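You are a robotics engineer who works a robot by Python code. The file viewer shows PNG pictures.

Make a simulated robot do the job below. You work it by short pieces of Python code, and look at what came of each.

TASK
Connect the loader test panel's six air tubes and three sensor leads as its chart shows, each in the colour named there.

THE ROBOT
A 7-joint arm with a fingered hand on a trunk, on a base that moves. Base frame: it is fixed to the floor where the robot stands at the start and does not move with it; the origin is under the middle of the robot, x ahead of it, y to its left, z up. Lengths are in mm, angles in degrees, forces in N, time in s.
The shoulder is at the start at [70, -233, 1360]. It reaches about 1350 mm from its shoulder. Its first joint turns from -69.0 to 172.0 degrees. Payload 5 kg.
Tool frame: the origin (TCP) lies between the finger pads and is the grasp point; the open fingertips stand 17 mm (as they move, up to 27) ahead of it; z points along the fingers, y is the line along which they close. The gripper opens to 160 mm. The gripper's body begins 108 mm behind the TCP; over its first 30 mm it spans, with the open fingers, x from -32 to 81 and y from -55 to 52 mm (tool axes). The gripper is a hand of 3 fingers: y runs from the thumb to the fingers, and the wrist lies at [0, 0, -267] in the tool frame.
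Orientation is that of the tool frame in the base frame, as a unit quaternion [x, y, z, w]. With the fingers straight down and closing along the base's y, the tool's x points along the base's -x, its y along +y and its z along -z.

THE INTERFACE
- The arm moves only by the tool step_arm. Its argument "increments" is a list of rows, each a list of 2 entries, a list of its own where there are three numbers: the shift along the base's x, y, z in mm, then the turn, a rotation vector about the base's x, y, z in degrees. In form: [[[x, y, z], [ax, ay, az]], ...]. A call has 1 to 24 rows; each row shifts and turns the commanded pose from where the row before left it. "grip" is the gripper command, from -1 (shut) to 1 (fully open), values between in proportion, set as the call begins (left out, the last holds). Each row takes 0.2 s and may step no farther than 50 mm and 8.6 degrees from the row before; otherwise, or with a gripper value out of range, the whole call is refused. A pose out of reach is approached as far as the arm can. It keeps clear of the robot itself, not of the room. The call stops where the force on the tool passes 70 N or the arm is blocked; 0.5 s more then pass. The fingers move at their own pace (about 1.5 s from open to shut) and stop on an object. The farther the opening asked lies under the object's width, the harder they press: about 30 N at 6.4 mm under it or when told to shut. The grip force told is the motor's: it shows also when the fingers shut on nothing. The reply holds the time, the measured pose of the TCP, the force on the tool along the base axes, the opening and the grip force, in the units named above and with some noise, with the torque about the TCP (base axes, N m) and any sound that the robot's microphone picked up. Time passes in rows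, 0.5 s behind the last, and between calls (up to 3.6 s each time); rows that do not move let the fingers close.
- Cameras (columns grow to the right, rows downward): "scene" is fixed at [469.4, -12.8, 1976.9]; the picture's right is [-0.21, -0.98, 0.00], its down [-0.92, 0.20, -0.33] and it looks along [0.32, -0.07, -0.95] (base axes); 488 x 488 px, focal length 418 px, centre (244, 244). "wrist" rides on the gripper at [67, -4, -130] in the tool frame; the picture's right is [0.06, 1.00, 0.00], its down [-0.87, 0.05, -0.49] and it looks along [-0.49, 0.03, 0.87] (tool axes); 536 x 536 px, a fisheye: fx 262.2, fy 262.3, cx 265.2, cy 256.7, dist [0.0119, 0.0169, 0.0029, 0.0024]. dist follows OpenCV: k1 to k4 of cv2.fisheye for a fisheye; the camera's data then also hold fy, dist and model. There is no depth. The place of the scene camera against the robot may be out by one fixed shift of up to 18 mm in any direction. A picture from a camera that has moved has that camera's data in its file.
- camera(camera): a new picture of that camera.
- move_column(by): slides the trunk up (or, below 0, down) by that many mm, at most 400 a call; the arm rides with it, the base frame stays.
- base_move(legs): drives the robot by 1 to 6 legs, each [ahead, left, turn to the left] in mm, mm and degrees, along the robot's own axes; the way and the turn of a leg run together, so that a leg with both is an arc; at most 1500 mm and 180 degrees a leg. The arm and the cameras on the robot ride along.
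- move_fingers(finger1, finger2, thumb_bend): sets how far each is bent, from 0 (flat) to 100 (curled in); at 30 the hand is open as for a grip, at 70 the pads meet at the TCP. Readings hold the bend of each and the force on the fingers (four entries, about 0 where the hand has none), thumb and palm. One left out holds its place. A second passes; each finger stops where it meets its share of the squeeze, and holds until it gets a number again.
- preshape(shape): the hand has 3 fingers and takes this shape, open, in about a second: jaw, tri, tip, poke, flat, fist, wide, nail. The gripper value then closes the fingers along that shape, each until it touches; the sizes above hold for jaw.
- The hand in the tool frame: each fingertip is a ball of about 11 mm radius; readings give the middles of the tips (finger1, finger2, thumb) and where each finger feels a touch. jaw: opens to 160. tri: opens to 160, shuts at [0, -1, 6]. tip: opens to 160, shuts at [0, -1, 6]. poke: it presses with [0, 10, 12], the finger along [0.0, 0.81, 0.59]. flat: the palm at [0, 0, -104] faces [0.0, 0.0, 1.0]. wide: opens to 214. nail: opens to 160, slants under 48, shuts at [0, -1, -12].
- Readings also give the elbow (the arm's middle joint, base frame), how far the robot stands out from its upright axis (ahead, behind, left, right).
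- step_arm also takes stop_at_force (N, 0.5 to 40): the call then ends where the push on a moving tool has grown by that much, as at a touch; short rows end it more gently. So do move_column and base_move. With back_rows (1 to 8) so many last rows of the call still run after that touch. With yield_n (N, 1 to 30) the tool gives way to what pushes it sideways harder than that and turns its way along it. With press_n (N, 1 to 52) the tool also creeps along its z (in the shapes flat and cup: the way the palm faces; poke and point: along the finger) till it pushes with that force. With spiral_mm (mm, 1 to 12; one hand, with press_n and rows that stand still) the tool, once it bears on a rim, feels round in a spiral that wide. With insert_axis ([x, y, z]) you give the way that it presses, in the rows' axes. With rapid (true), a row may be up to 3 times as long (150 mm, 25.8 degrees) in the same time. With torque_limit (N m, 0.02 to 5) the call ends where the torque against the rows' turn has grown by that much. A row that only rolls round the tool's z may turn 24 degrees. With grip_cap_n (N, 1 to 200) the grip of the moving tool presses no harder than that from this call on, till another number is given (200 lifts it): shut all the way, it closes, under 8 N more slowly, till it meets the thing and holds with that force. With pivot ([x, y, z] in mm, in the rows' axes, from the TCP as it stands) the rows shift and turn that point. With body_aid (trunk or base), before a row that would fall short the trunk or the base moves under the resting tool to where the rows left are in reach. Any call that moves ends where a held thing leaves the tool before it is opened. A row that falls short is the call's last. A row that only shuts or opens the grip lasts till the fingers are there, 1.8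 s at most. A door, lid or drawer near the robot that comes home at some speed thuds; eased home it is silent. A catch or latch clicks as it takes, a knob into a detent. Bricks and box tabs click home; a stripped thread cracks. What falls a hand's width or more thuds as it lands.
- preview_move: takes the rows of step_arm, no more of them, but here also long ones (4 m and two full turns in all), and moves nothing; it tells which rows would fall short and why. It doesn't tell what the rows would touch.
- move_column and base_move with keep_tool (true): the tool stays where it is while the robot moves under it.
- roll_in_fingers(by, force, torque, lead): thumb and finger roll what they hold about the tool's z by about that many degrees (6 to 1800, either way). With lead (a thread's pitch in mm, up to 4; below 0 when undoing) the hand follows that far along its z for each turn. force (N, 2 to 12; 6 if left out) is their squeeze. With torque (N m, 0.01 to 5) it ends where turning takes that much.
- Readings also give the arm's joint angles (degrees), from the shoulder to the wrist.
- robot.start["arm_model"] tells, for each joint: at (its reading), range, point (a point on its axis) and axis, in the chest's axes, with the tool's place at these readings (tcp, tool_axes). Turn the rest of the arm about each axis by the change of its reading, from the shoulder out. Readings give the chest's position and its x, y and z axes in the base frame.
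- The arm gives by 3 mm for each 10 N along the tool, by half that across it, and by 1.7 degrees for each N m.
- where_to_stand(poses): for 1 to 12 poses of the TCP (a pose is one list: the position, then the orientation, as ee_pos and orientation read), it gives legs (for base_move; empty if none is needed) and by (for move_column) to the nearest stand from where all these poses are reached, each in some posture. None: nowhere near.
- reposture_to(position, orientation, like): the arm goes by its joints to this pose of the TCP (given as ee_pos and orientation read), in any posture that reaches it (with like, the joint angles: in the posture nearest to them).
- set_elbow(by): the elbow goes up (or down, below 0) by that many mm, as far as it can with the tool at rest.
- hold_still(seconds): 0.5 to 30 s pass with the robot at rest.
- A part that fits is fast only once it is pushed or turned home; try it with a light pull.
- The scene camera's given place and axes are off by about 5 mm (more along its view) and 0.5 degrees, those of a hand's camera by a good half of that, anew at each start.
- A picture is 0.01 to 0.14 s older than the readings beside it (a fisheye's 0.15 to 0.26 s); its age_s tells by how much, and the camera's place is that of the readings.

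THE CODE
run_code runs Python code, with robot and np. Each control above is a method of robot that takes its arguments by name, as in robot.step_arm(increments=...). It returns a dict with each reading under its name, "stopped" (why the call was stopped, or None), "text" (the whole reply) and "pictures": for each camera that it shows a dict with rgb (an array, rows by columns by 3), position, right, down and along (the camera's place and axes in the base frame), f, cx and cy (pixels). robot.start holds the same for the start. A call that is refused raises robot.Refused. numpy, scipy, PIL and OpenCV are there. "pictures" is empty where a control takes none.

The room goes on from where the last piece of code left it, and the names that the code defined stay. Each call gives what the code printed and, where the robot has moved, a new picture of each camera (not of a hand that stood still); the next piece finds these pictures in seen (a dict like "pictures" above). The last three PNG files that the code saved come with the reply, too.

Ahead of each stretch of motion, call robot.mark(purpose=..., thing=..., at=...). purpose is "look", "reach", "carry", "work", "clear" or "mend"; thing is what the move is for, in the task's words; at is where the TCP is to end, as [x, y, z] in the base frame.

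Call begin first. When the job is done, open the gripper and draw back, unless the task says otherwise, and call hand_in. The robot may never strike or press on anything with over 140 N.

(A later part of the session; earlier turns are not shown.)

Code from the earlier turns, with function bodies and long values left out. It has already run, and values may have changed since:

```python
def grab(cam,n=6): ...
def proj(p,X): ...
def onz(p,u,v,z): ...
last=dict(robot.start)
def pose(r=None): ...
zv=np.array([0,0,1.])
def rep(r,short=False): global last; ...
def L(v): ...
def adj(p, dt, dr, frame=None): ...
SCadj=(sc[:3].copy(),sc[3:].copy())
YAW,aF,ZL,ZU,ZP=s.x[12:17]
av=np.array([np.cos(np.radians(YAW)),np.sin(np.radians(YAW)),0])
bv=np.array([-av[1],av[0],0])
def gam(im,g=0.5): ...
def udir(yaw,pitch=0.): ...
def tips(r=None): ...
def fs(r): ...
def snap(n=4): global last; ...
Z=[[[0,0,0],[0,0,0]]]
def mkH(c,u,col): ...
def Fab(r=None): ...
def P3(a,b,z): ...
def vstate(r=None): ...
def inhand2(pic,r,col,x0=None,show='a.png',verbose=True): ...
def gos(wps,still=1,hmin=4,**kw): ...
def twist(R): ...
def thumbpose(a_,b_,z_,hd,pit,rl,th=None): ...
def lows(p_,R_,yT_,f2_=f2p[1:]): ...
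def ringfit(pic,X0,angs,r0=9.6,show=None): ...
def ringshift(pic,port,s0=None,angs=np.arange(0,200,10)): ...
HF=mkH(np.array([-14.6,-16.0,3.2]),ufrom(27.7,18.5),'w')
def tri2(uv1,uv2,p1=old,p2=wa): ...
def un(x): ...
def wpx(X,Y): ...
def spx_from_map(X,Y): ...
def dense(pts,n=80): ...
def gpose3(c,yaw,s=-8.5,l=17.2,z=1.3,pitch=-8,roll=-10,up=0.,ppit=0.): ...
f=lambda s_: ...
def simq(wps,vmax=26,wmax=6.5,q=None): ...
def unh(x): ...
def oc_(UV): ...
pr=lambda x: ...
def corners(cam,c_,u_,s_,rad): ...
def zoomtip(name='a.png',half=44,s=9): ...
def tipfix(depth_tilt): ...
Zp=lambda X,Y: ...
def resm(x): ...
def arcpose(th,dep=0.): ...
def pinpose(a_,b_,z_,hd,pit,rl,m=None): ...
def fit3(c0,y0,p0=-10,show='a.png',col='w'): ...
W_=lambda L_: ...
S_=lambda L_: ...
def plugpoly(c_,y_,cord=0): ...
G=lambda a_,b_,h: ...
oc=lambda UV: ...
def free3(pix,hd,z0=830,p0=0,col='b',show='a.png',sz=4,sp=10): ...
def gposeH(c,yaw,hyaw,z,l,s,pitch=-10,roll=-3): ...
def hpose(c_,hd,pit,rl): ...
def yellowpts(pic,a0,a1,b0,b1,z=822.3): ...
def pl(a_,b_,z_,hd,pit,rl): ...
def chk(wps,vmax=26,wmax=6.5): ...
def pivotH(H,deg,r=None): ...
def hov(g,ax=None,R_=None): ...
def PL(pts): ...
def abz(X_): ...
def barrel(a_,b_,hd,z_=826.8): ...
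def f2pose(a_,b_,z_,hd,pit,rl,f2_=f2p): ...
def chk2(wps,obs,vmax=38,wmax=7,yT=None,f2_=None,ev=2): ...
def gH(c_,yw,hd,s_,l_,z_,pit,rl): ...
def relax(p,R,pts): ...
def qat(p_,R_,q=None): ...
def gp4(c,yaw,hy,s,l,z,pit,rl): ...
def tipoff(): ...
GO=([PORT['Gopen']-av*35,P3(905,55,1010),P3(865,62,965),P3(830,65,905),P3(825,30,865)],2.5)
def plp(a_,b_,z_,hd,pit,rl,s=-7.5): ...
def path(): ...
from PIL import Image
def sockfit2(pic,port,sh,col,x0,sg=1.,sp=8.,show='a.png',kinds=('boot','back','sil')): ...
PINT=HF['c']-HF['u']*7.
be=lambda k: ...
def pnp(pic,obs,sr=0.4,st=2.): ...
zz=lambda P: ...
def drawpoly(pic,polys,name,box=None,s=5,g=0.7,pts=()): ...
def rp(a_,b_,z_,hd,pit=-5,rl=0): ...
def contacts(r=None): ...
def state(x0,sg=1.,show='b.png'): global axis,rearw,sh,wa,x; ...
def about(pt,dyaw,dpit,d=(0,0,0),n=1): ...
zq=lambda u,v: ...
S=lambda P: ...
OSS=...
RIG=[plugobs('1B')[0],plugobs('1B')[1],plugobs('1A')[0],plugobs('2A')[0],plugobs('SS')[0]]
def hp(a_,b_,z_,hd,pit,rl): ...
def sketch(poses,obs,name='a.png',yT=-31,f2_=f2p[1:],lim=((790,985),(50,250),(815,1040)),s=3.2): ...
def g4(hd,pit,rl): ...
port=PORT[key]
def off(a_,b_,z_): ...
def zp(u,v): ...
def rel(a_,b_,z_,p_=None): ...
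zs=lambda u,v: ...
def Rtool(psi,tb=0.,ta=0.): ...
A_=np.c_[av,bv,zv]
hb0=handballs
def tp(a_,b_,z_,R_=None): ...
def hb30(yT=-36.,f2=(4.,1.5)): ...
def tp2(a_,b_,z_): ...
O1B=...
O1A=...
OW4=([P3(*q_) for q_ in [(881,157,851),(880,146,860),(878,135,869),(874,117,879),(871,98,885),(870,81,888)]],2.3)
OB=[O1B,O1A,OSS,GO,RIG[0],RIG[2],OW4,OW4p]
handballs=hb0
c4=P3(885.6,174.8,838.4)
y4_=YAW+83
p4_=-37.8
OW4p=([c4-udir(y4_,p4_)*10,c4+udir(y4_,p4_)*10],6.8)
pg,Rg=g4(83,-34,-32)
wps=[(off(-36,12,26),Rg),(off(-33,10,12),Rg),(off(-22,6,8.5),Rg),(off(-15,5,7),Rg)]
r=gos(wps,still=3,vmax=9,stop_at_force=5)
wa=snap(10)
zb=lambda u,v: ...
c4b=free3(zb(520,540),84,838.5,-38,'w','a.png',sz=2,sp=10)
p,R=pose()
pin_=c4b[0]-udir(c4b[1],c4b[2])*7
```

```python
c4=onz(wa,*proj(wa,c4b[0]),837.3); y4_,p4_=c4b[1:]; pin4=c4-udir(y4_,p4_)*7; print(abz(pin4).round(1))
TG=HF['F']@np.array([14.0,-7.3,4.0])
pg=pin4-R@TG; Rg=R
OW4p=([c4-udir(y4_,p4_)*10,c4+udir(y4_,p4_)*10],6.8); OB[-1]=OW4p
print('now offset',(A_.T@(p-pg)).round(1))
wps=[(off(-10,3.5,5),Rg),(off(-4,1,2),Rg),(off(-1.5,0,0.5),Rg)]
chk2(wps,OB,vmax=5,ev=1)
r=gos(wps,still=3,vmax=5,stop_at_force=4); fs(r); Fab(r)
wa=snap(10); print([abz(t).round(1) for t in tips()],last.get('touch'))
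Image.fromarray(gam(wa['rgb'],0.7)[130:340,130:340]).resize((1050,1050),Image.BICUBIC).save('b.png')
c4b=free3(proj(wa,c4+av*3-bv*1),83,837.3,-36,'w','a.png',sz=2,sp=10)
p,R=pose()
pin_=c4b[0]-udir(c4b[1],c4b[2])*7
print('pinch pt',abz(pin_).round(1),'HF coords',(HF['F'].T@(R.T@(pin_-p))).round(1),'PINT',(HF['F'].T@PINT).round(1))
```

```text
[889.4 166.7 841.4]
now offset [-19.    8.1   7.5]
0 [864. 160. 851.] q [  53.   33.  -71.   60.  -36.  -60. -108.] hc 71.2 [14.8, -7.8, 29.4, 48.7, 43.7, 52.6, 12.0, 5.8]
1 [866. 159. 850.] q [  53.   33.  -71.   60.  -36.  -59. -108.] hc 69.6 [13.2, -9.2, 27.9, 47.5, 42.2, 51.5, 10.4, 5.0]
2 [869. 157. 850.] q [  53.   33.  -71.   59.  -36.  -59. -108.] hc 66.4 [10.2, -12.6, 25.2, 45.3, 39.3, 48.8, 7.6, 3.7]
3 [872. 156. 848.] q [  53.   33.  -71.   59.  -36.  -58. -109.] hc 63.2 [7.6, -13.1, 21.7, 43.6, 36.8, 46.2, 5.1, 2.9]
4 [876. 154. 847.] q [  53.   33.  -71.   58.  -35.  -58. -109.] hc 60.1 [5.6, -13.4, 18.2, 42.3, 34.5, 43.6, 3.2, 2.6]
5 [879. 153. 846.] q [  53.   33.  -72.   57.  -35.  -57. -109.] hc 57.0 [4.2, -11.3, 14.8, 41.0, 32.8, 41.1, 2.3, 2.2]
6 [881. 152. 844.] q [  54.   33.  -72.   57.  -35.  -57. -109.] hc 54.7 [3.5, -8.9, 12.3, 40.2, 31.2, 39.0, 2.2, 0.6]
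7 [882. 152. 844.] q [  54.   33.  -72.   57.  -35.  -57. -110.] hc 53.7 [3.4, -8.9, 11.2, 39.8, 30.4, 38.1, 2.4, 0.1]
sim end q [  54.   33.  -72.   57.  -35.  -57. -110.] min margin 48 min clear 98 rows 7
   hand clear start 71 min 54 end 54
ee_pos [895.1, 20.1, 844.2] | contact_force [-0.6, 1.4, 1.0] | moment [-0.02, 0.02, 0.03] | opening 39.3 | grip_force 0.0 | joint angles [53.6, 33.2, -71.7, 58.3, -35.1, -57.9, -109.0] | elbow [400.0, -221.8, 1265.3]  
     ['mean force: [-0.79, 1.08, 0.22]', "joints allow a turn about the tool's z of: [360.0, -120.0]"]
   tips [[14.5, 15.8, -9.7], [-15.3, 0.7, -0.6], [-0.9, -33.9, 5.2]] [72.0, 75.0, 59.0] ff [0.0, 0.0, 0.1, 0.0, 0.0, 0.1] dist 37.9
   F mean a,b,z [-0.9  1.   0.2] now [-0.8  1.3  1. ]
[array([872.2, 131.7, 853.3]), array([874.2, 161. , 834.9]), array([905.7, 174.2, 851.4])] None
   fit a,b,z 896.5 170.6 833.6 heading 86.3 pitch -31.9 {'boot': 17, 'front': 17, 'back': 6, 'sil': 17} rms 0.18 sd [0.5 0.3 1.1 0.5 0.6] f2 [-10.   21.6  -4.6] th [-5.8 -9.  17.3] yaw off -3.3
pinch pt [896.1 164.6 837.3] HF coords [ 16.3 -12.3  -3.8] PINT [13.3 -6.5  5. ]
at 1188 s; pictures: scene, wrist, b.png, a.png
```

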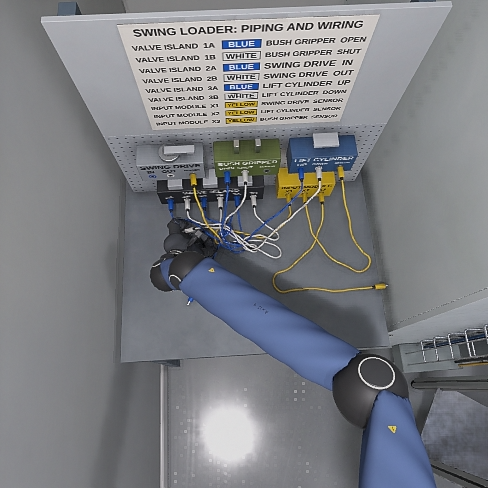

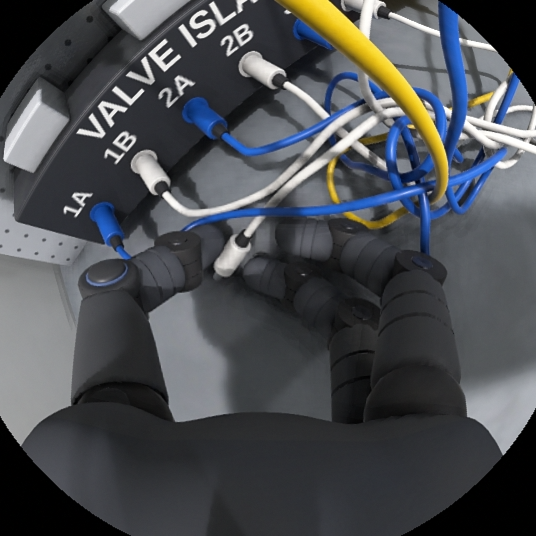

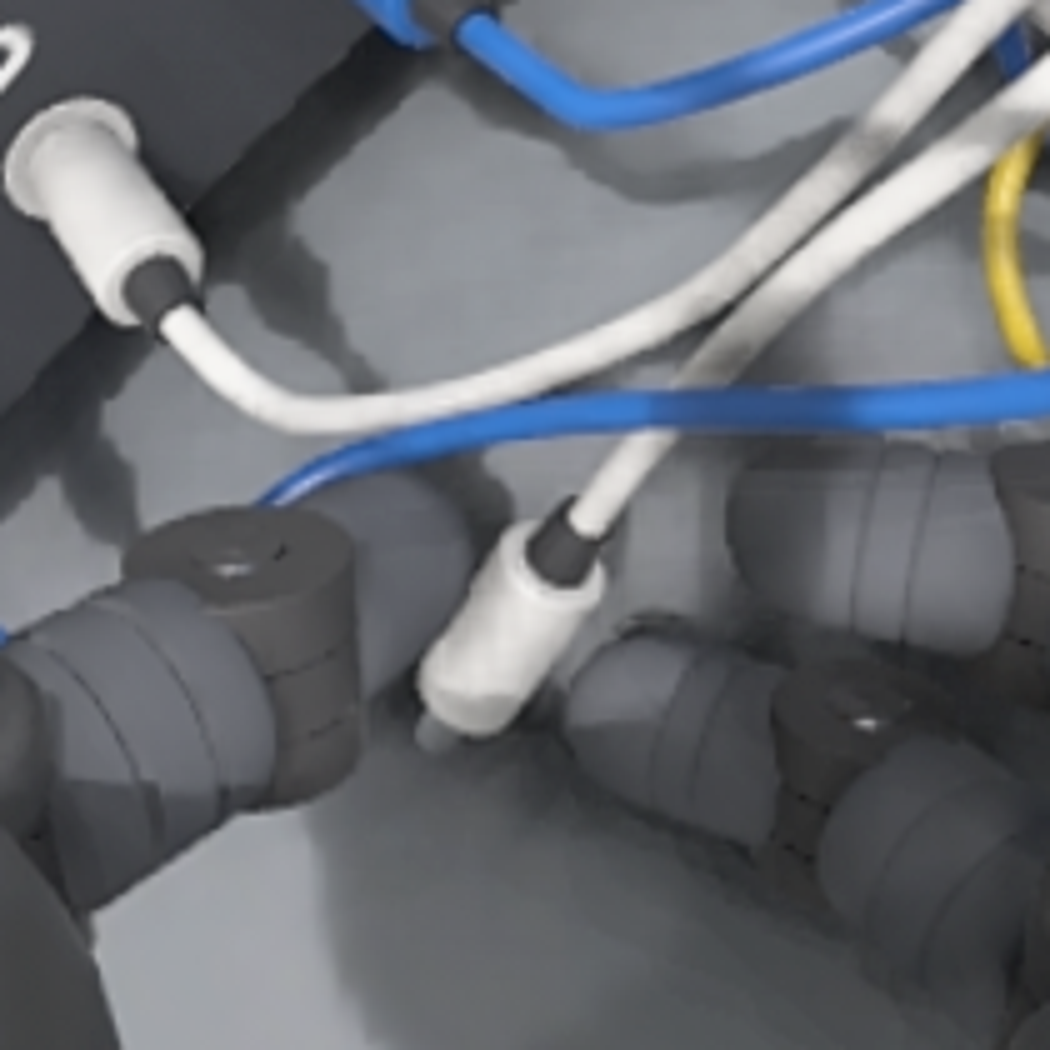

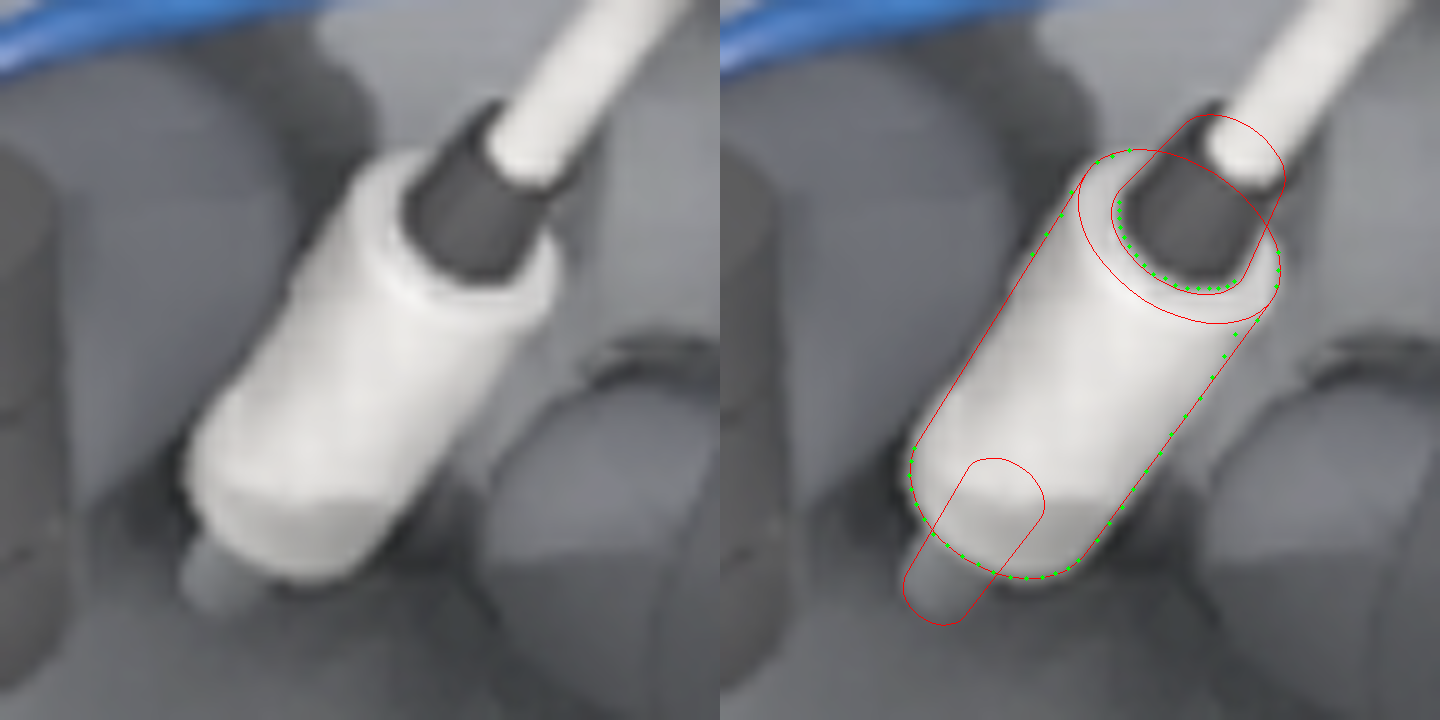

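```python
c4=onz(wa,*proj(wa,c4b[0]),835.0); y4_,p4_=c4b[1:]; pin4=c4-udir(y4_,p4_)*7+av*1.5-bv*0.5; print(abz(pin4).round(1))
pg=pin4-R@TG; Rg=R
print('now offset',(A_.T@(p-pg)).round(1),'low',round(min((pg+Rg@q_)[2]-r_ for k in ('f1','f2') for q_,r_ in handballs(-33.8,(-0.2,-1.1))[k]),1))
d_=pg-p
r=rep(robot.step_arm(increments=[[L(d_/3),[0,0,0]]]*3+Z*3,stop_at_force=4)); fs(r); Fab(r)
wa=snap(10); print([abz(t).round(1) for t in tips()],last.get('touch'))
Image.fromarray(gam(wa['rgb'],0.7)[130:340,130:340]).resize((1050,1050),Image.BICUBIC).save('b.png')
c4b=free3(proj(wa,c4+av*2),86,835,-31,'w','a.png',sz=2,sp=10)
p,R=pose()
pin_=c4b[0]-udir(c4b[1],c4b[2])*7
print('pinch pt',abz(pin_).round(1),'HF coords',(HF['F'].T@(R.T@(pin_-p))).round(1),'PINT',(HF['F'].T@PINT).round(1))
```

```text
[896.9 163.8 838.7]
now offset [-9.1  2.2  3.1] low 822.4
ee_pos [904.2, 18.1, 841.1] | contact_force [-0.9, 1.7, 0.5] | moment [-0.01, -0.03, 0.11] | opening 39.3 | grip_force 0.1 | joint angles [54.1, 32.7, -72.3, 56.3, -34.3, -56.6, -109.8] | elbow [402.6, -217.6, 1265.3]  
     ['mean force: [-1.69, 1.07, 0.43]', "joints allow a turn about the tool's z of: [360.0, -120.0]"]
   tips [[14.5, 15.8, -9.7], [-15.3, 0.7, -0.6], [-0.9, -33.9, 5.2]] [72.0, 75.0, 59.0] ff [0.0, 0.1, 0.0, 0.0, 0.1, 0.1] dist 37.9
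   F mean a,b,z [-1.8  0.8  0.4] now [-1.1  1.5  0.5]
[array([881.8, 129.9, 850.1]), array([883.7, 159.2, 831.7]), array([915.3, 172.4, 848.1])] None
   fit a,b,z 901.0 169.0 834.2 heading 85.8 pitch -30.4 {'boot': 17, 'front': 17, 'back': 6, 'sil': 26} rms 0.19 sd [0.4 0.2 0.9 0.4 0.5] f2 [-8.3 16.5 -7.8] th [ -3.2 -14.   14.2] yaw off -2.8
pinch pt [900.6 163.  837.8] HF coords [13.9 -9.6  1.4] PINT [13.3 -6.5  5. ]
at 1189 s; pictures: scene, wrist, b.png, a.png
```

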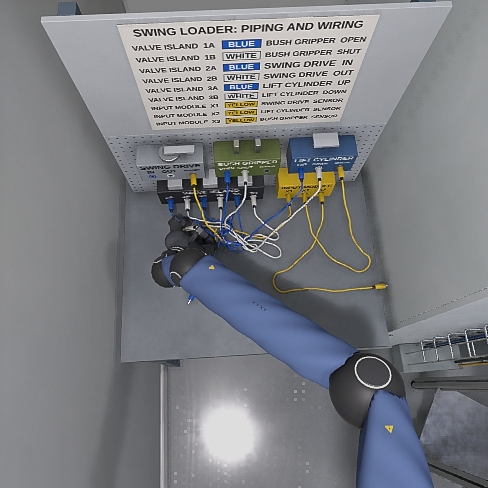

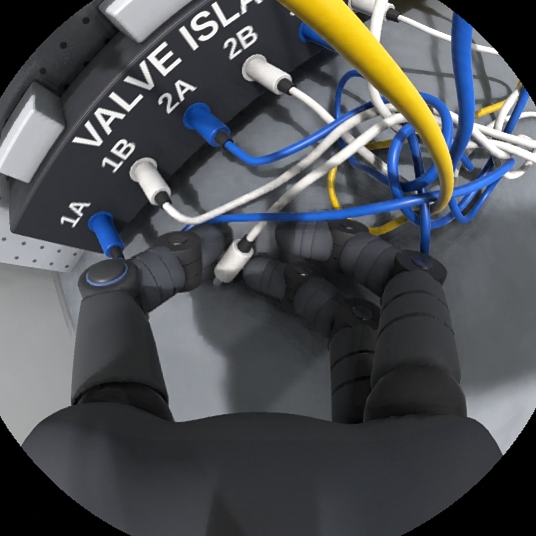

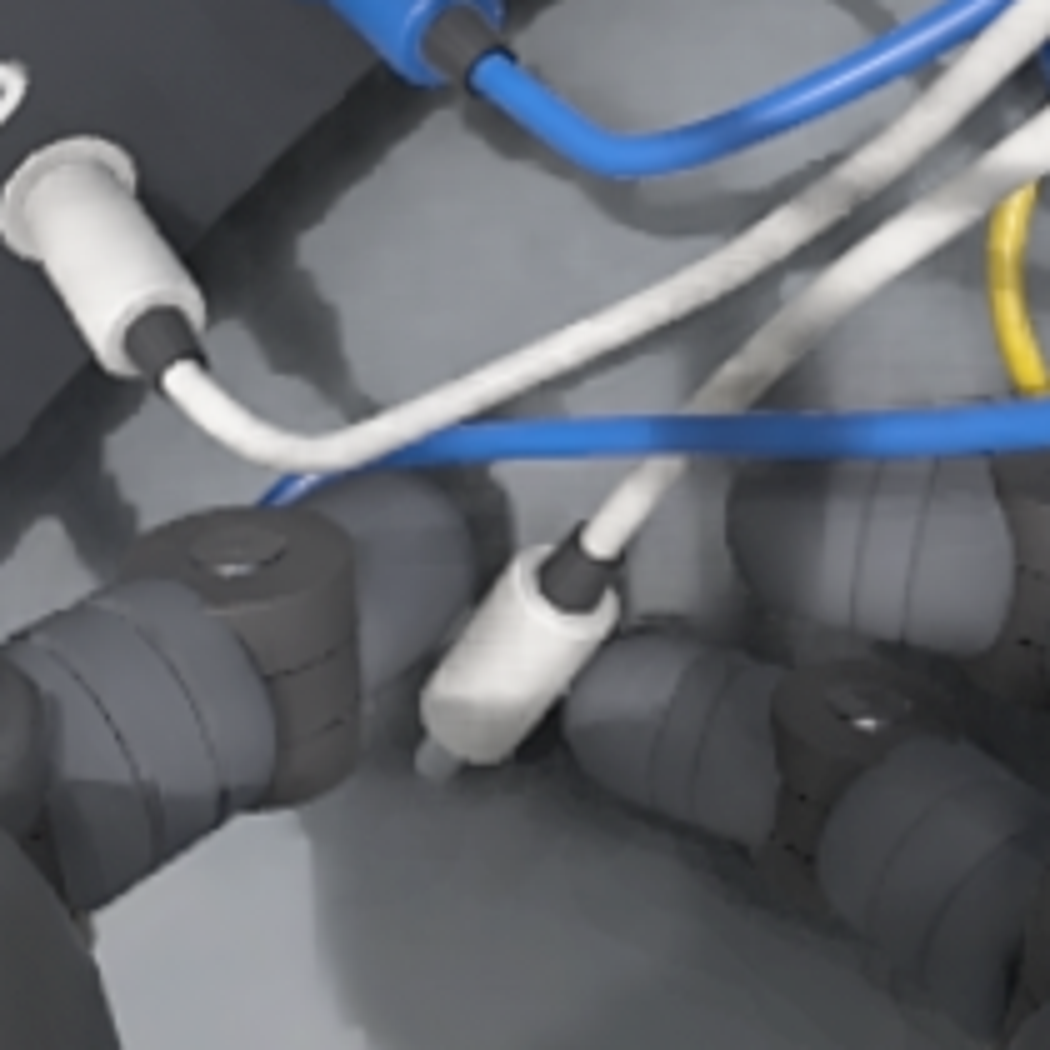

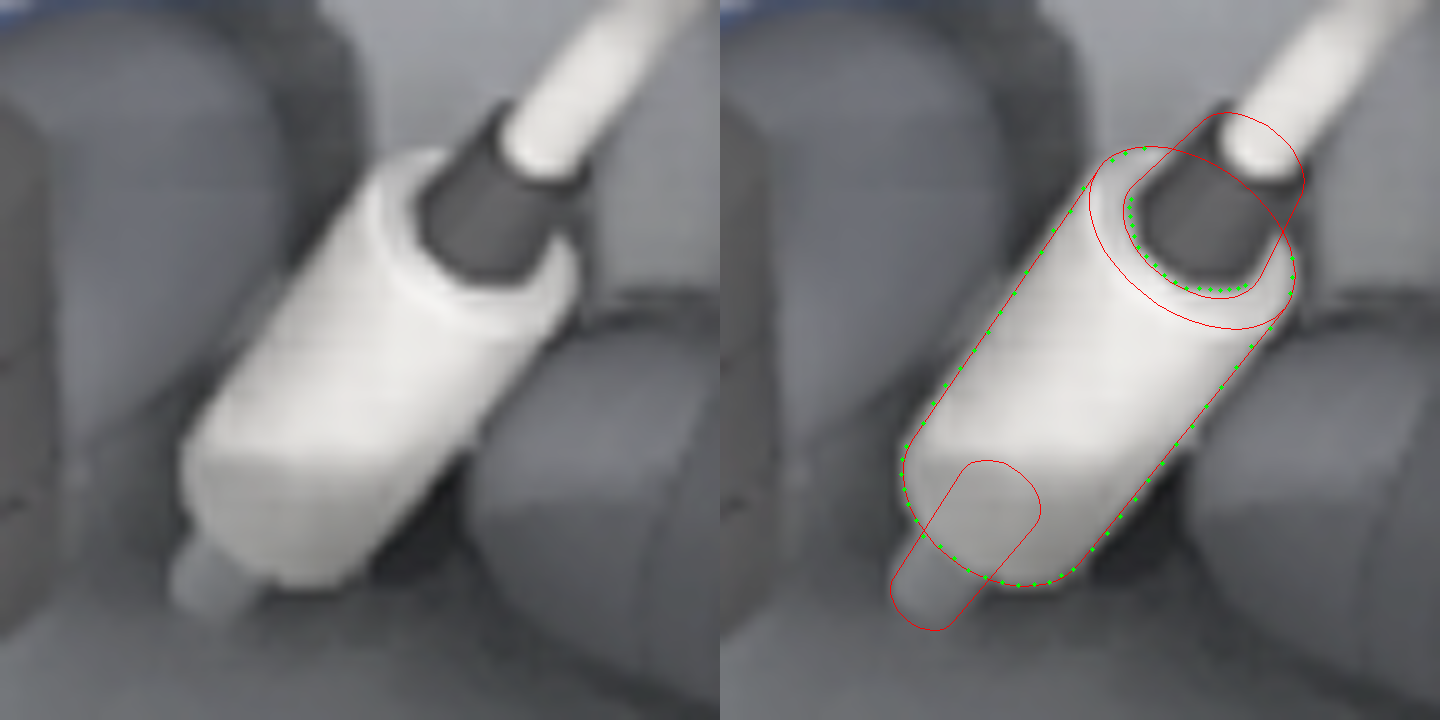

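```python
r=rep(robot.step_arm(increments=[[L(av*1.0-zv*1.3),[0,0,0]]]+Z*1,stop_at_force=4))
r=rep(robot.move_fingers(thumb_bend=63,finger2=76.0)); fs(r); contacts(); vstate()
wa=snap(6)
Image.fromarray(gam(wa['rgb'],0.7)[180:320,170:310]).resize((980,980),Image.BICUBIC).save('b.png')
c4b=free3(proj(wa,c4+av*4),86,835,-31,'w','a.png',sz=2,sp=10)
p,R=pose()
pin_=c4b[0]-udir(c4b[1],c4b[2])*7
print('pinch pt',abz(pin_).round(1),'HF coords',(HF['F'].T@(R.T@(pin_-p))).round(1),'PINT',(HF['F'].T@PINT).round(1))
```

```text
ee_pos [903.8, 16.9, 839.8] | contact_force [-1.2, 0.4, 0.7] | moment [-0.04, -0.03, 0.05] | opening 39.3 | grip_force 0.0 | joint angles [54.1, 32.6, -72.4, 56.1, -34.1, -56.4, -109.9] | elbow [402.3, -214.8, 1264.1]  
     ["joints allow a turn about the tool's z of: [360.0, -120.0]"]
ee_pos [903.9, 16.8, 839.9] | contact_force [-0.3, 1.7, 1.4] | moment [0.01, -0.02, 0.03] | opening 31.7 | grip_force 9.2 | joint angles [54.1, 32.6, -72.4, 56.1, -34.1, -56.4, -109.9] | elbow [402.3, -214.8, 1264.1]  
     ['mean force: [-0.68, 1.71, 0.68]', 'touch: [-, [-9.9, -4.9, 1.6], [-4.3, -16.9, 4.2]]']
   tips [[14.5, 17.3, -8.9], [-15.8, 0.0, -2.3], [-0.1, -24.9, 4.8]] [71.0, 75.0, 64.0] ff [0.0, 9.5, 0.0, 0.1, 9.5, 0.0] dist 30.3
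    f2 offset s,l,up [-1.6 -7.9 -3. ] 
    th offset s,l,up [-0.2  8.9 -1.4] along thumb 3.1
   dist 30.3  f2 touch offset [ 5.9 -4.9  3.9] 8.6  thumb offset [-4.2  8.  -0.6]
   fit a,b,z 898.2 164.5 834.2 heading 84.4 pitch -24.9 {'boot': 12, 'front': 14, 'back': 0, 'sil': 12} rms 0.63 sd [0.9 0.5 2.1 0.8 1.3] f2 [-4.  14.9 -4.7] th [ -2.2 -11.5  10.1] yaw off -1.5
pinch pt [897.6 158.2 837.1] HF coords [ 9.2 -6.4  0.7] PINT [13.3 -6.5  5. ]
at 1191 s; pictures: scene, wrist, b.png, a.png
```

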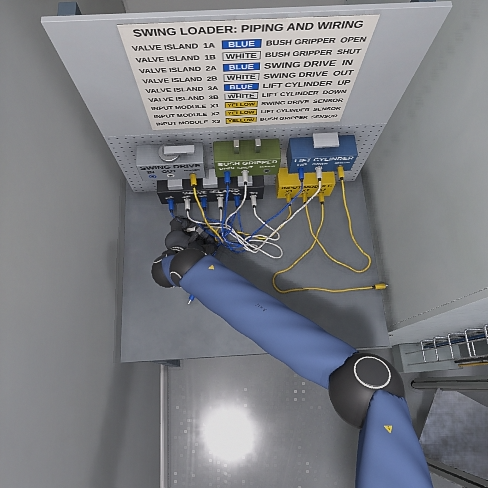

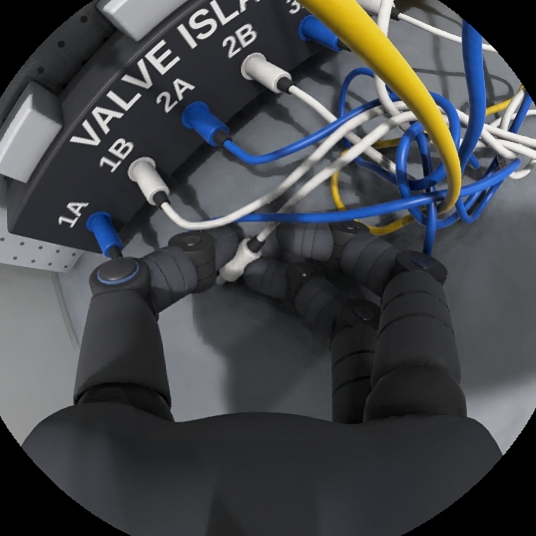

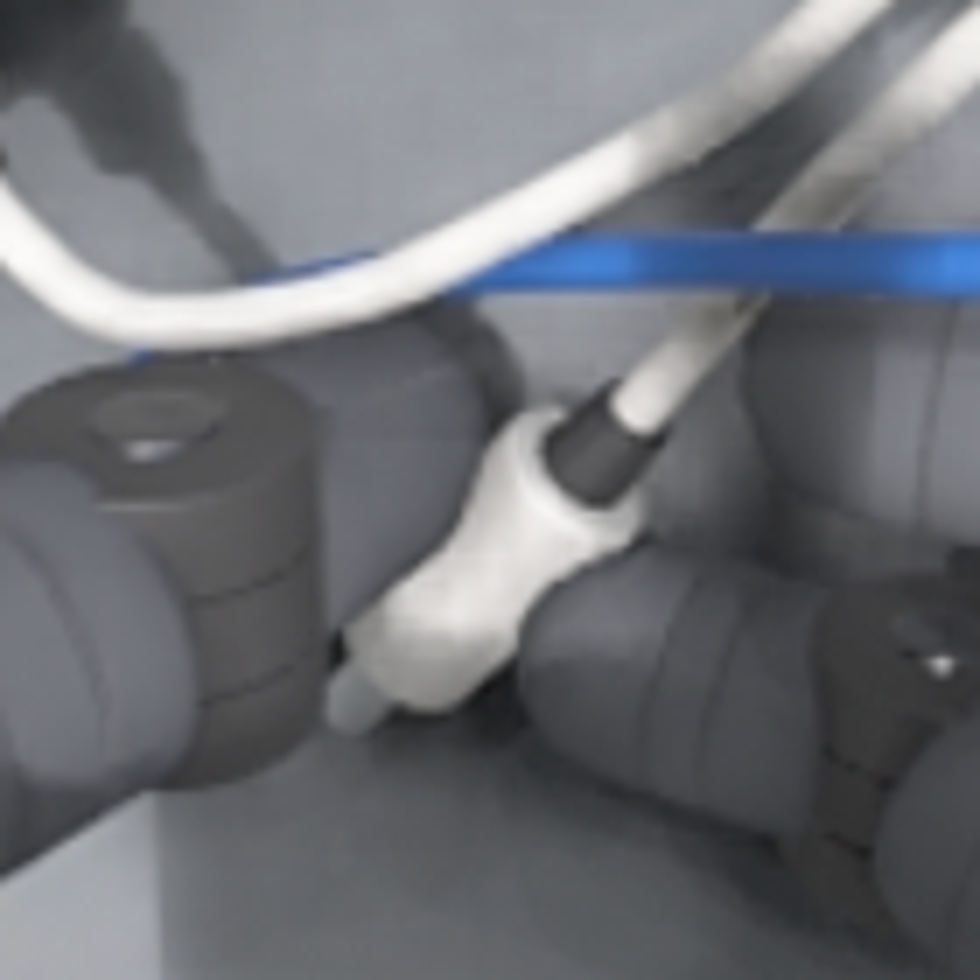

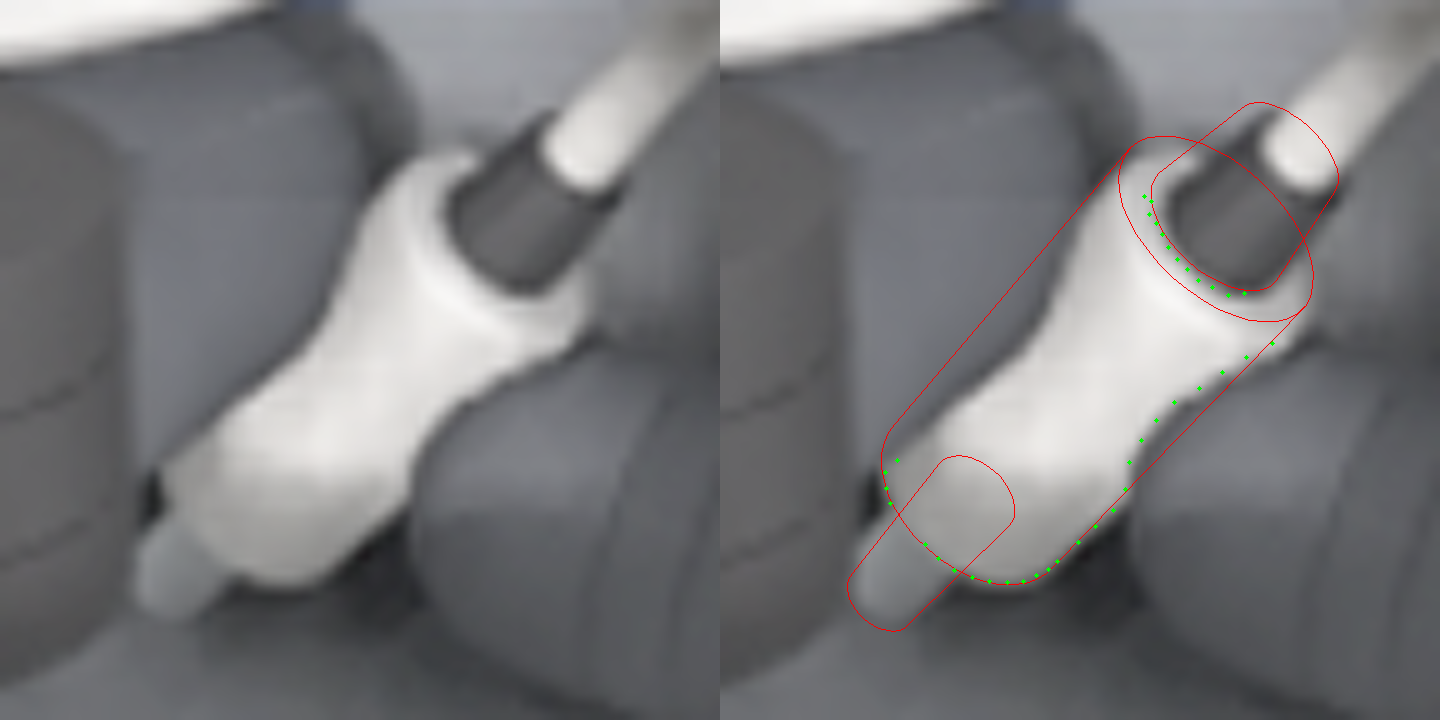

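```python
r=rep(robot.move_fingers(thumb_bend=65.5,finger2=78)); fs(r); contacts(); vstate()
wa=snap(8)
Image.fromarray(gam(wa['rgb'],0.7)[180:320,170:310]).resize((980,980),Image.BICUBIC).save('b.png')
c_,u_,xh=inhand2(wa,last,'w')
p,R=pose(); print('HF coords of pinch pt',(HF['F'].T@(c_-u_*7)).round(1),'dir',(HF['F'].T@u_).round(2))
```

```text
ee_pos [904.6, 16.9, 840.9] | contact_force [-0.1, 1.0, 4.1] | moment [0.05, -0.02, 0.0] | opening 28.1 | grip_force 20.0 | joint angles [54.1, 32.5, -72.3, 55.9, -34.2, -56.5, -109.9] | elbow [399.2, -215.1, 1265.0]  
     ['mean force: [-0.27, 1.23, 1.44]', 'touch: [-, [-10.7, 0.3, 6.4], [-4.4, -12.7, 6.1]]']
   tips [[14.5, 17.3, -8.9], [-15.4, 3.8, -1.1], [-0.2, -20.0, 5.8]] [71.0, 74.0, 67.0] ff [0.0, 20.2, 0.1, 0.1, 19.1, 0.0] dist 29.1
    f2 offset s,l,up [-0.  -6.9 -6.6] 
    th offset s,l,up [ 0.4  8.2 -2. ] along thumb 3.6
   dist 29.1  f2 touch offset [ 4.7 -3.5  7.5] 9.5  thumb offset [-4.2  7.3  0.3]
inhand c [-12.11  -9.8    7.92] phi,tilt [32.82  8.  ] sd [0.68 0.1  1.08 0.43 0.88] dT 15.1 d2 15.6 dM 1.0 s_T -18.5 s_2 -19.6 tip [-35.25 -24.72  11.79] {'boot': 17, 'front': 11, 'back': 6, 'sil': 6} rms 0.30
HF coords of pinch pt [10.1 -3.2 -3.3] dir [ 0.98 -0.05  0.2 ]
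at 1193 s; pictures: scene, wrist, b.png, a.png
```

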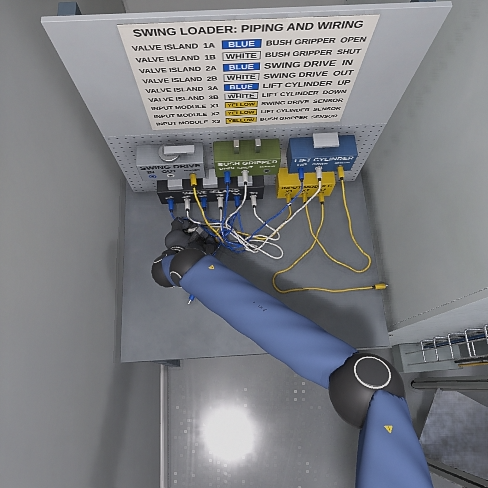

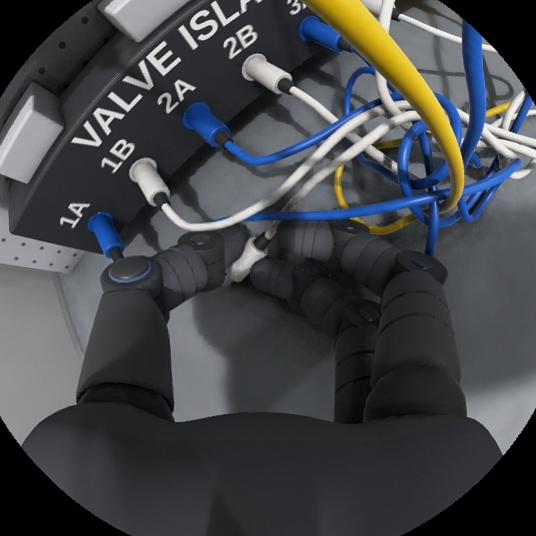

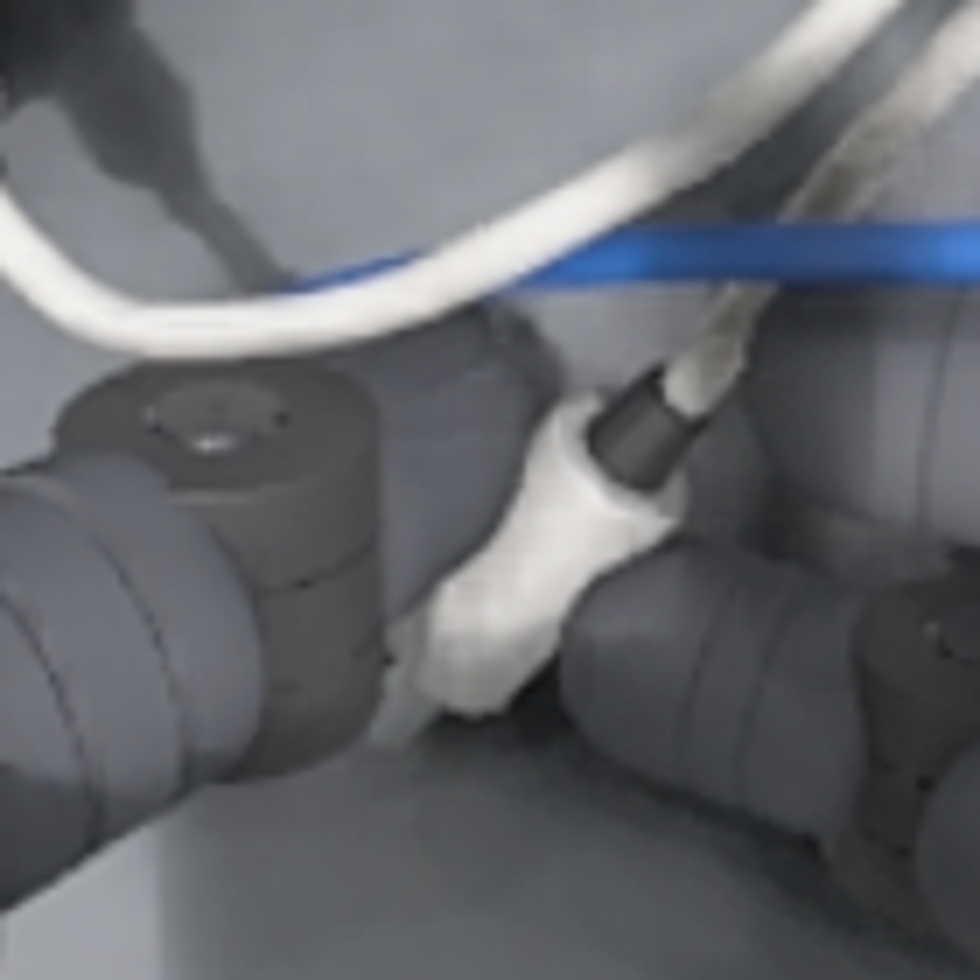

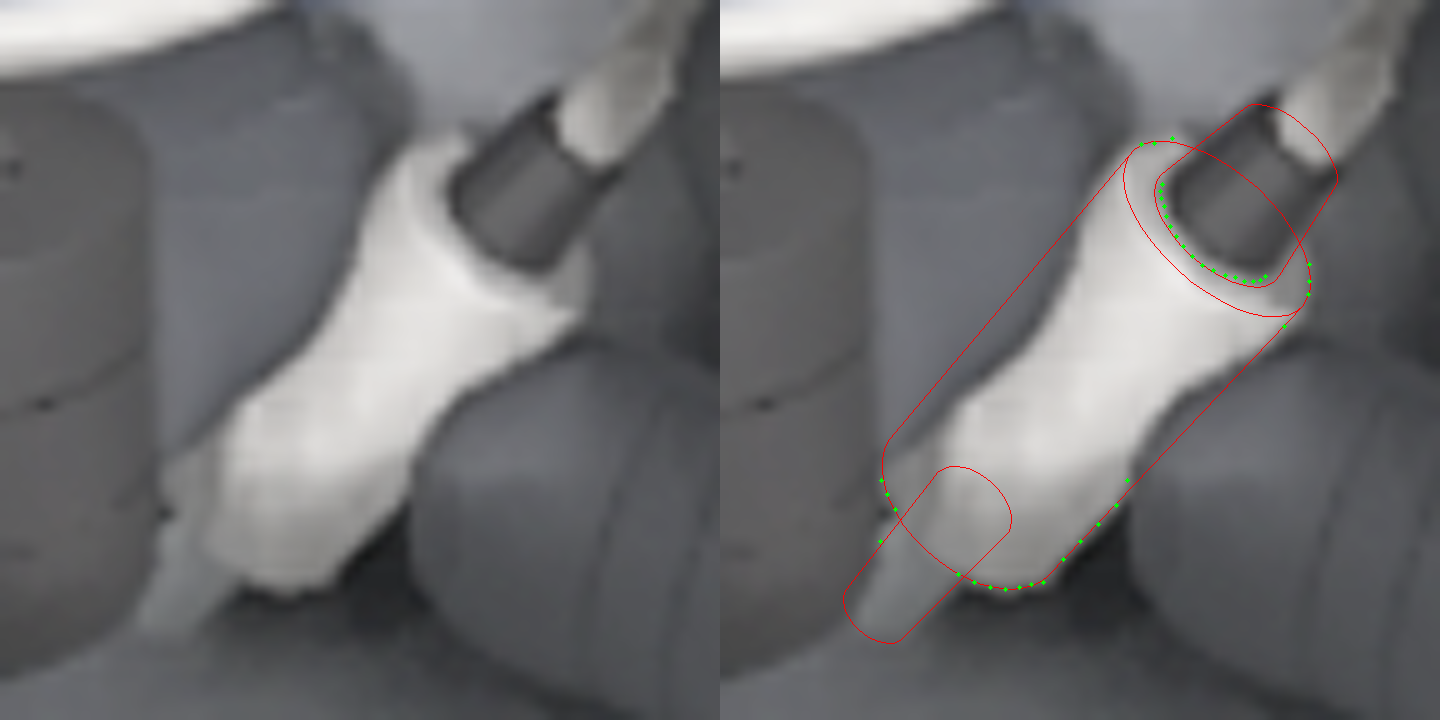

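```python
H=mkH(c_,u_,'w'); p,R=pose()
Fw=R@H['F']; uw=Fw[:,0]
print('plug heading %.1f pitch %.1f'%(np.degrees(np.arctan2(uw@bv,uw@av)),np.degrees(np.arcsin(uw[2]))),'roll %.1f'%np.degrees(np.arctan2(Fw[2,1],Fw[2,2])),abz(p+R@(H['c']-H['u']*7.5)).round(1))
OB=[O1B,O1A,OSS,GO,RIG[0],RIG[2]]
wps=[plp(878,165,843,84,-22,-30),plp(850,180,852,88,-18,-28),plp(828,215,866,96,-8,-22)]
chk2(wps,OB,vmax=12,ev=1)
```

```text
plug heading 86.9 pitch -23.0 roll -30.3 [896.3 155.5 833.4]
0 [891. 149. 840.] q [  54.   32.  -73.   55.  -34.  -55. -110.] hc 53.8 [-3.4, -7.1, 2.6, 37.3, 31.0, 36.9]
1 [887. 151. 842.] q [  54.   32.  -72.   55.  -35.  -56. -110.] hc 57.4 [-2.0, -8.6, 7.1, 39.1, 34.5, 40.2]
2 [879. 155. 846.] q [  53.   32.  -70.   56.  -36.  -58. -108.] hc 65.0 [2.7, -12.0, 16.6, 44.3, 40.9, 46.5]
3 [870. 159. 850.] q [  53.   32.  -69.   58.  -37.  -60. -107.] hc 73.2 [8.9, -10.1, 25.7, 49.2, 47.4, 53.7]
4 [861. 163. 853.] q [  52.   33.  -68.   60.  -38.  -59. -106.] hc 82.6 [16.6, -2.4, 32.3, 53.3, 54.9, 62.6]
5 [852. 168. 855.] q [  52.   34.  -67.   63.  -39.  -59. -105.] hc 91.9 [25.8, 5.6, 39.0, 58.5, 63.2, 71.6]
6 [845. 173. 858.] q [  51.   35.  -67.   65.  -39.  -58. -105.] hc 99.5 [35.0, 13.0, 45.0, 63.6, 70.6, 78.0]
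7 [839. 179. 861.] q [  51.   36.  -66.   66.  -40.  -55. -105.] hc 105.7 [44.5, 19.9, 47.4, 68.2, 77.5, 80.6]
8 [833. 187. 864.] q [  50.   36.  -64.   67.  -41.  -53. -105.] hc 111.6 [54.6, 27.1, 50.0, 73.7, 84.9, 83.4]
9 [828. 196. 867.] q [  50.   37.  -63.   68.  -42.  -50. -105.] hc 116.7 [64.8, 34.6, 52.3, 79.5, 92.6, 86.5]
10 [826. 203. 870.] q [  50.   37.  -62.   68.  -42.  -48. -105.] hc 114.7 [70.0, 40.3, 53.8, 84.1, 98.4, 88.8]
11 [824. 206. 871.] q [  50.   37.  -62.   69.  -43.  -47. -105.] hc 112.0 [72.5, 42.9, 54.4, 86.3, 101.1, 90.0]
at 1193 s; pictures: none, as the robot has not moved
```

```python
robot.mark(purpose='carry',thing='white air tube plug to SWING DRIVE OUT',at=L(port-av*40))
wps=[plp(876,160,839,86,-22,-30),plp(850,178,848,88,-18,-28),plp(828,215,866,96,-8,-22)]
r=gos(wps,still=2,vmax=12,stop_at_force=6); fs(r); Fab(r); vstate()
wa=snap(6); print([abz(t).round(1) for t in tips()])
Image.fromarray(gam(wa['rgb'],0.7)[20:320,130:430]).resize((1050,1050),Image.BICUBIC).save('b.png')
sc=adj(grab('scene',6),*SCadj); drawpoly(sc,[],'c.png',box=(140,170,300,320),s=6)
```

```text
sim end q [  50.   37.  -62.   69.  -43.  -46. -105.] min margin 41 min clear 105 rows 11
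   hand clear start 54 min 59 end 112
ee_pos [847.9, 82.1, 871.3] | contact_force [0.3, -0.8, 0.1] | moment [0.02, 0.02, 0.01] | opening 33.1 | grip_force 12.0 | joint angles [50.2, 37.6, -62.5, 69.2, -43.3, -46.8, -104.1] | elbow [387.1, -267.5, 1259.9]  
     ['mean force: [-0.23, -0.67, 0.18]', 'touch: [-, [-9.8, -8.7, 0.0], [-5.4, -18.2, 2.3]]', "joints allow a turn about the tool's z of: [310.0, -120.0]"]
   tips [[14.5, 17.3, -8.9], [-15.3, -2.5, -4.8], [-0.9, -26.3, 3.9]] [71.0, 77.0, 62.0] ff [0.1, 13.1, 0.1, 0.1, 11.7, 0.0] dist 29.1
   F mean a,b,z [-0.1 -0.7  0.2] now [ 0.4 -0.7  0.1]
   dist 29.1  f2 touch offset [ 5.5 -6.2  4.8] 9.6  thumb offset [-4.5  8.1 -1.6]
[array([821. , 184. , 875.1]), array([817.1, 219.6, 871.1]), array([844.6, 225.6, 878.8])]
at 1198 s; pictures: scene, wrist, b.png, c.png
```

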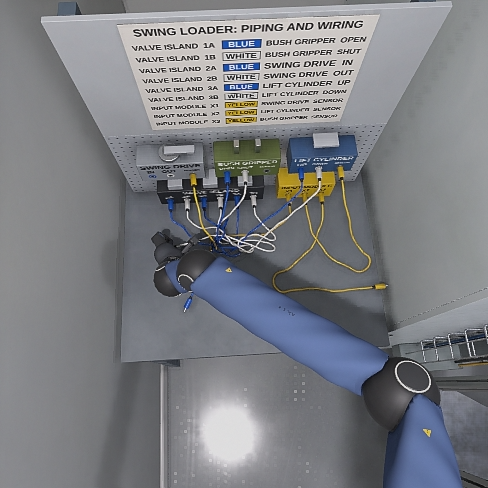

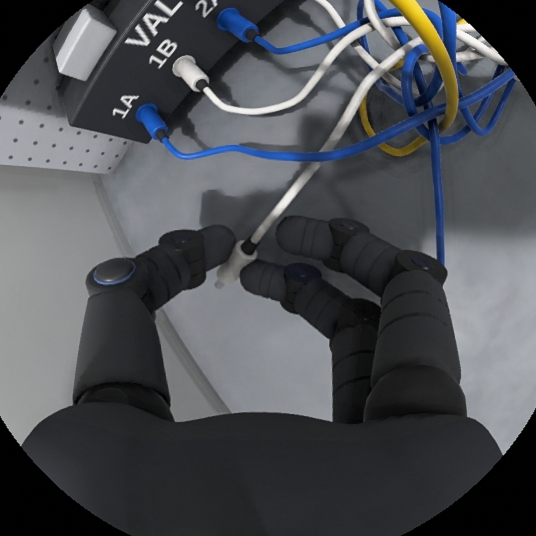

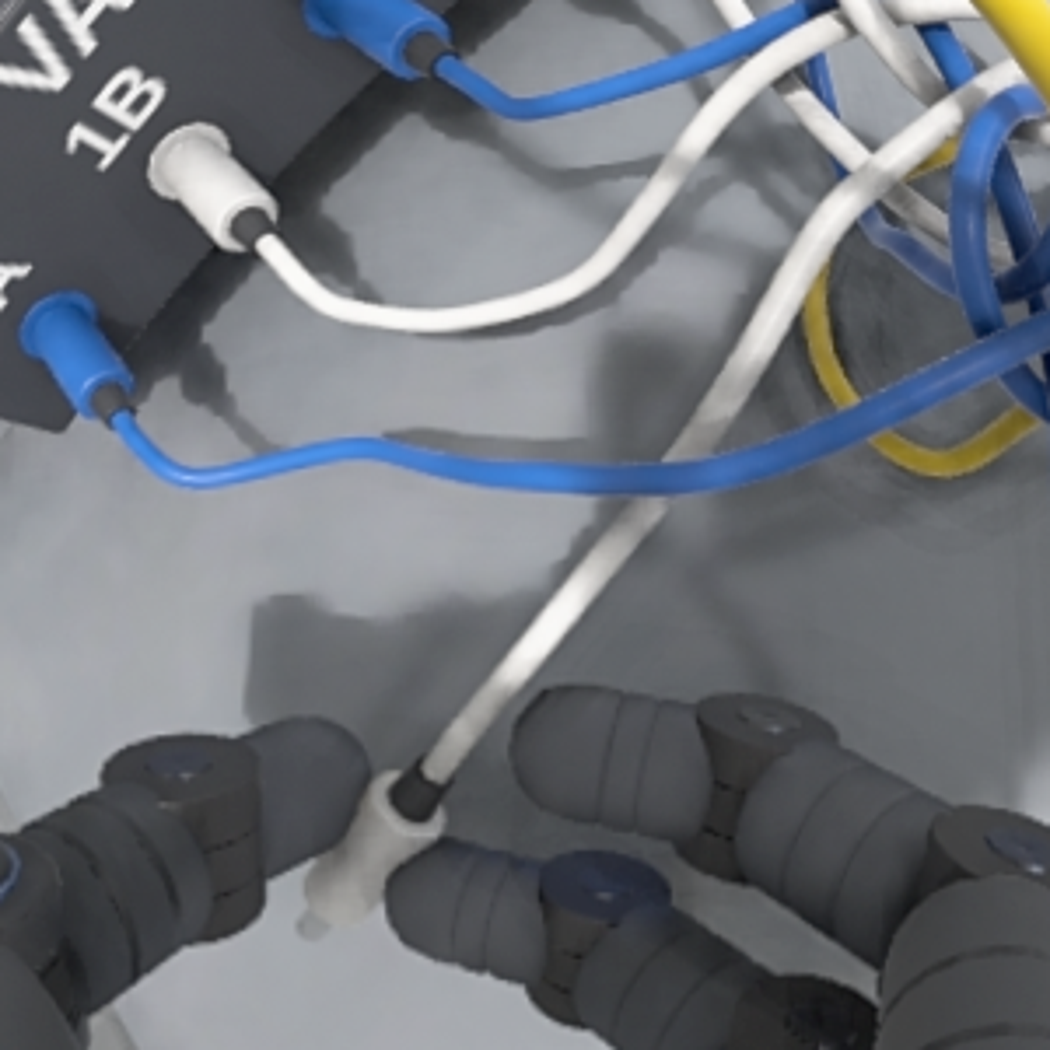

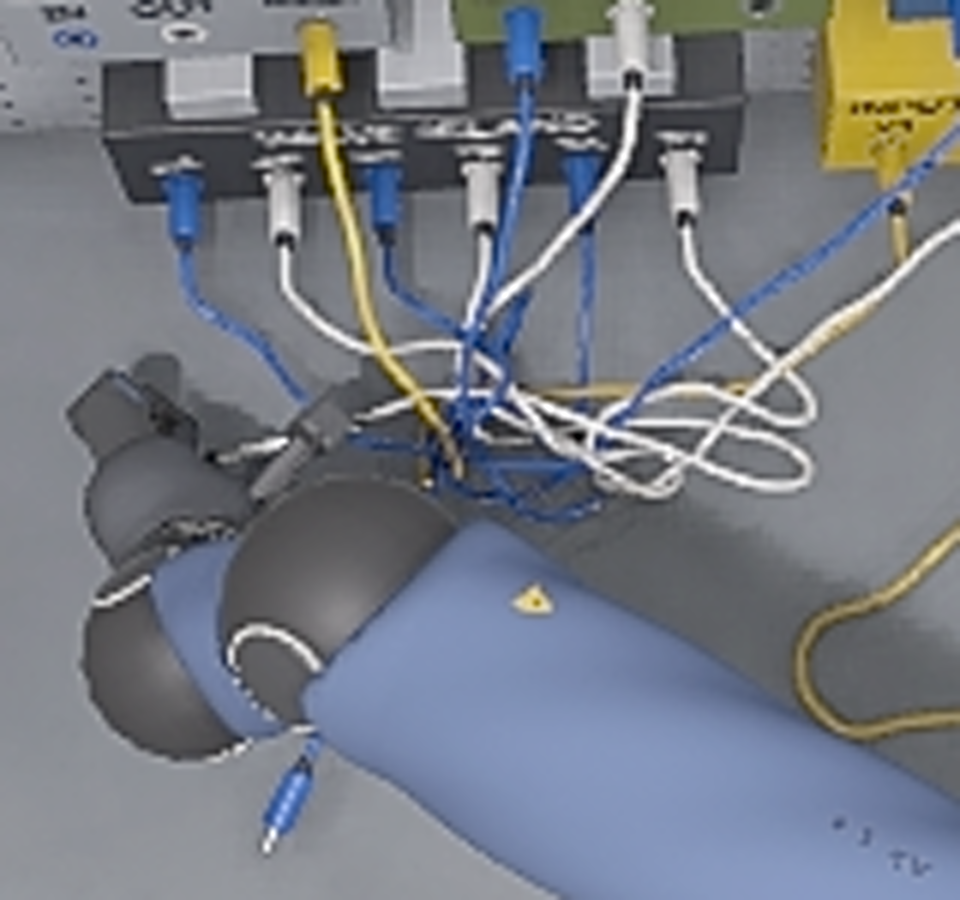

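```python
contacts()
wa=snap(8)
c_,u_,xh=inhand2(wa,last,'w'); print('HF coords of pinch pt',(HF['F'].T@(c_-u_*7)).round(1),'dir',(HF['F'].T@u_).round(2), HF['c'],HF['u'])
Image.fromarray(gam(wa['rgb'],0.7)[180:320,170:310]).resize((980,980),Image.BICUBIC).save('b.png')
```

```text
f2 offset s,l,up [-0.4 -9.  -3.3] 
    th offset s,l,up [-0.3  9.4 -0.5] along thumb 2.2
inhand c [-12.56 -15.68   3.83] phi,tilt [29.67 13.11] sd [0.73 0.26 1.53 1.02 2.05] dT 15.0 d2 14.8 dM 1.5 s_T -18.5 s_2 -19.8 tip [-36.08 -29.08  10.13] {'boot': 17, 'front': 0, 'back': 6, 'sil': 3} rms 0.30
HF coords of pinch pt [11.7 -7.3  3.2] dir [ 1.   -0.01  0.1 ] [-14.6 -16.    3.2] [-0.84 -0.44  0.32]
at 1198 s; pictures: a.png, b.png
```

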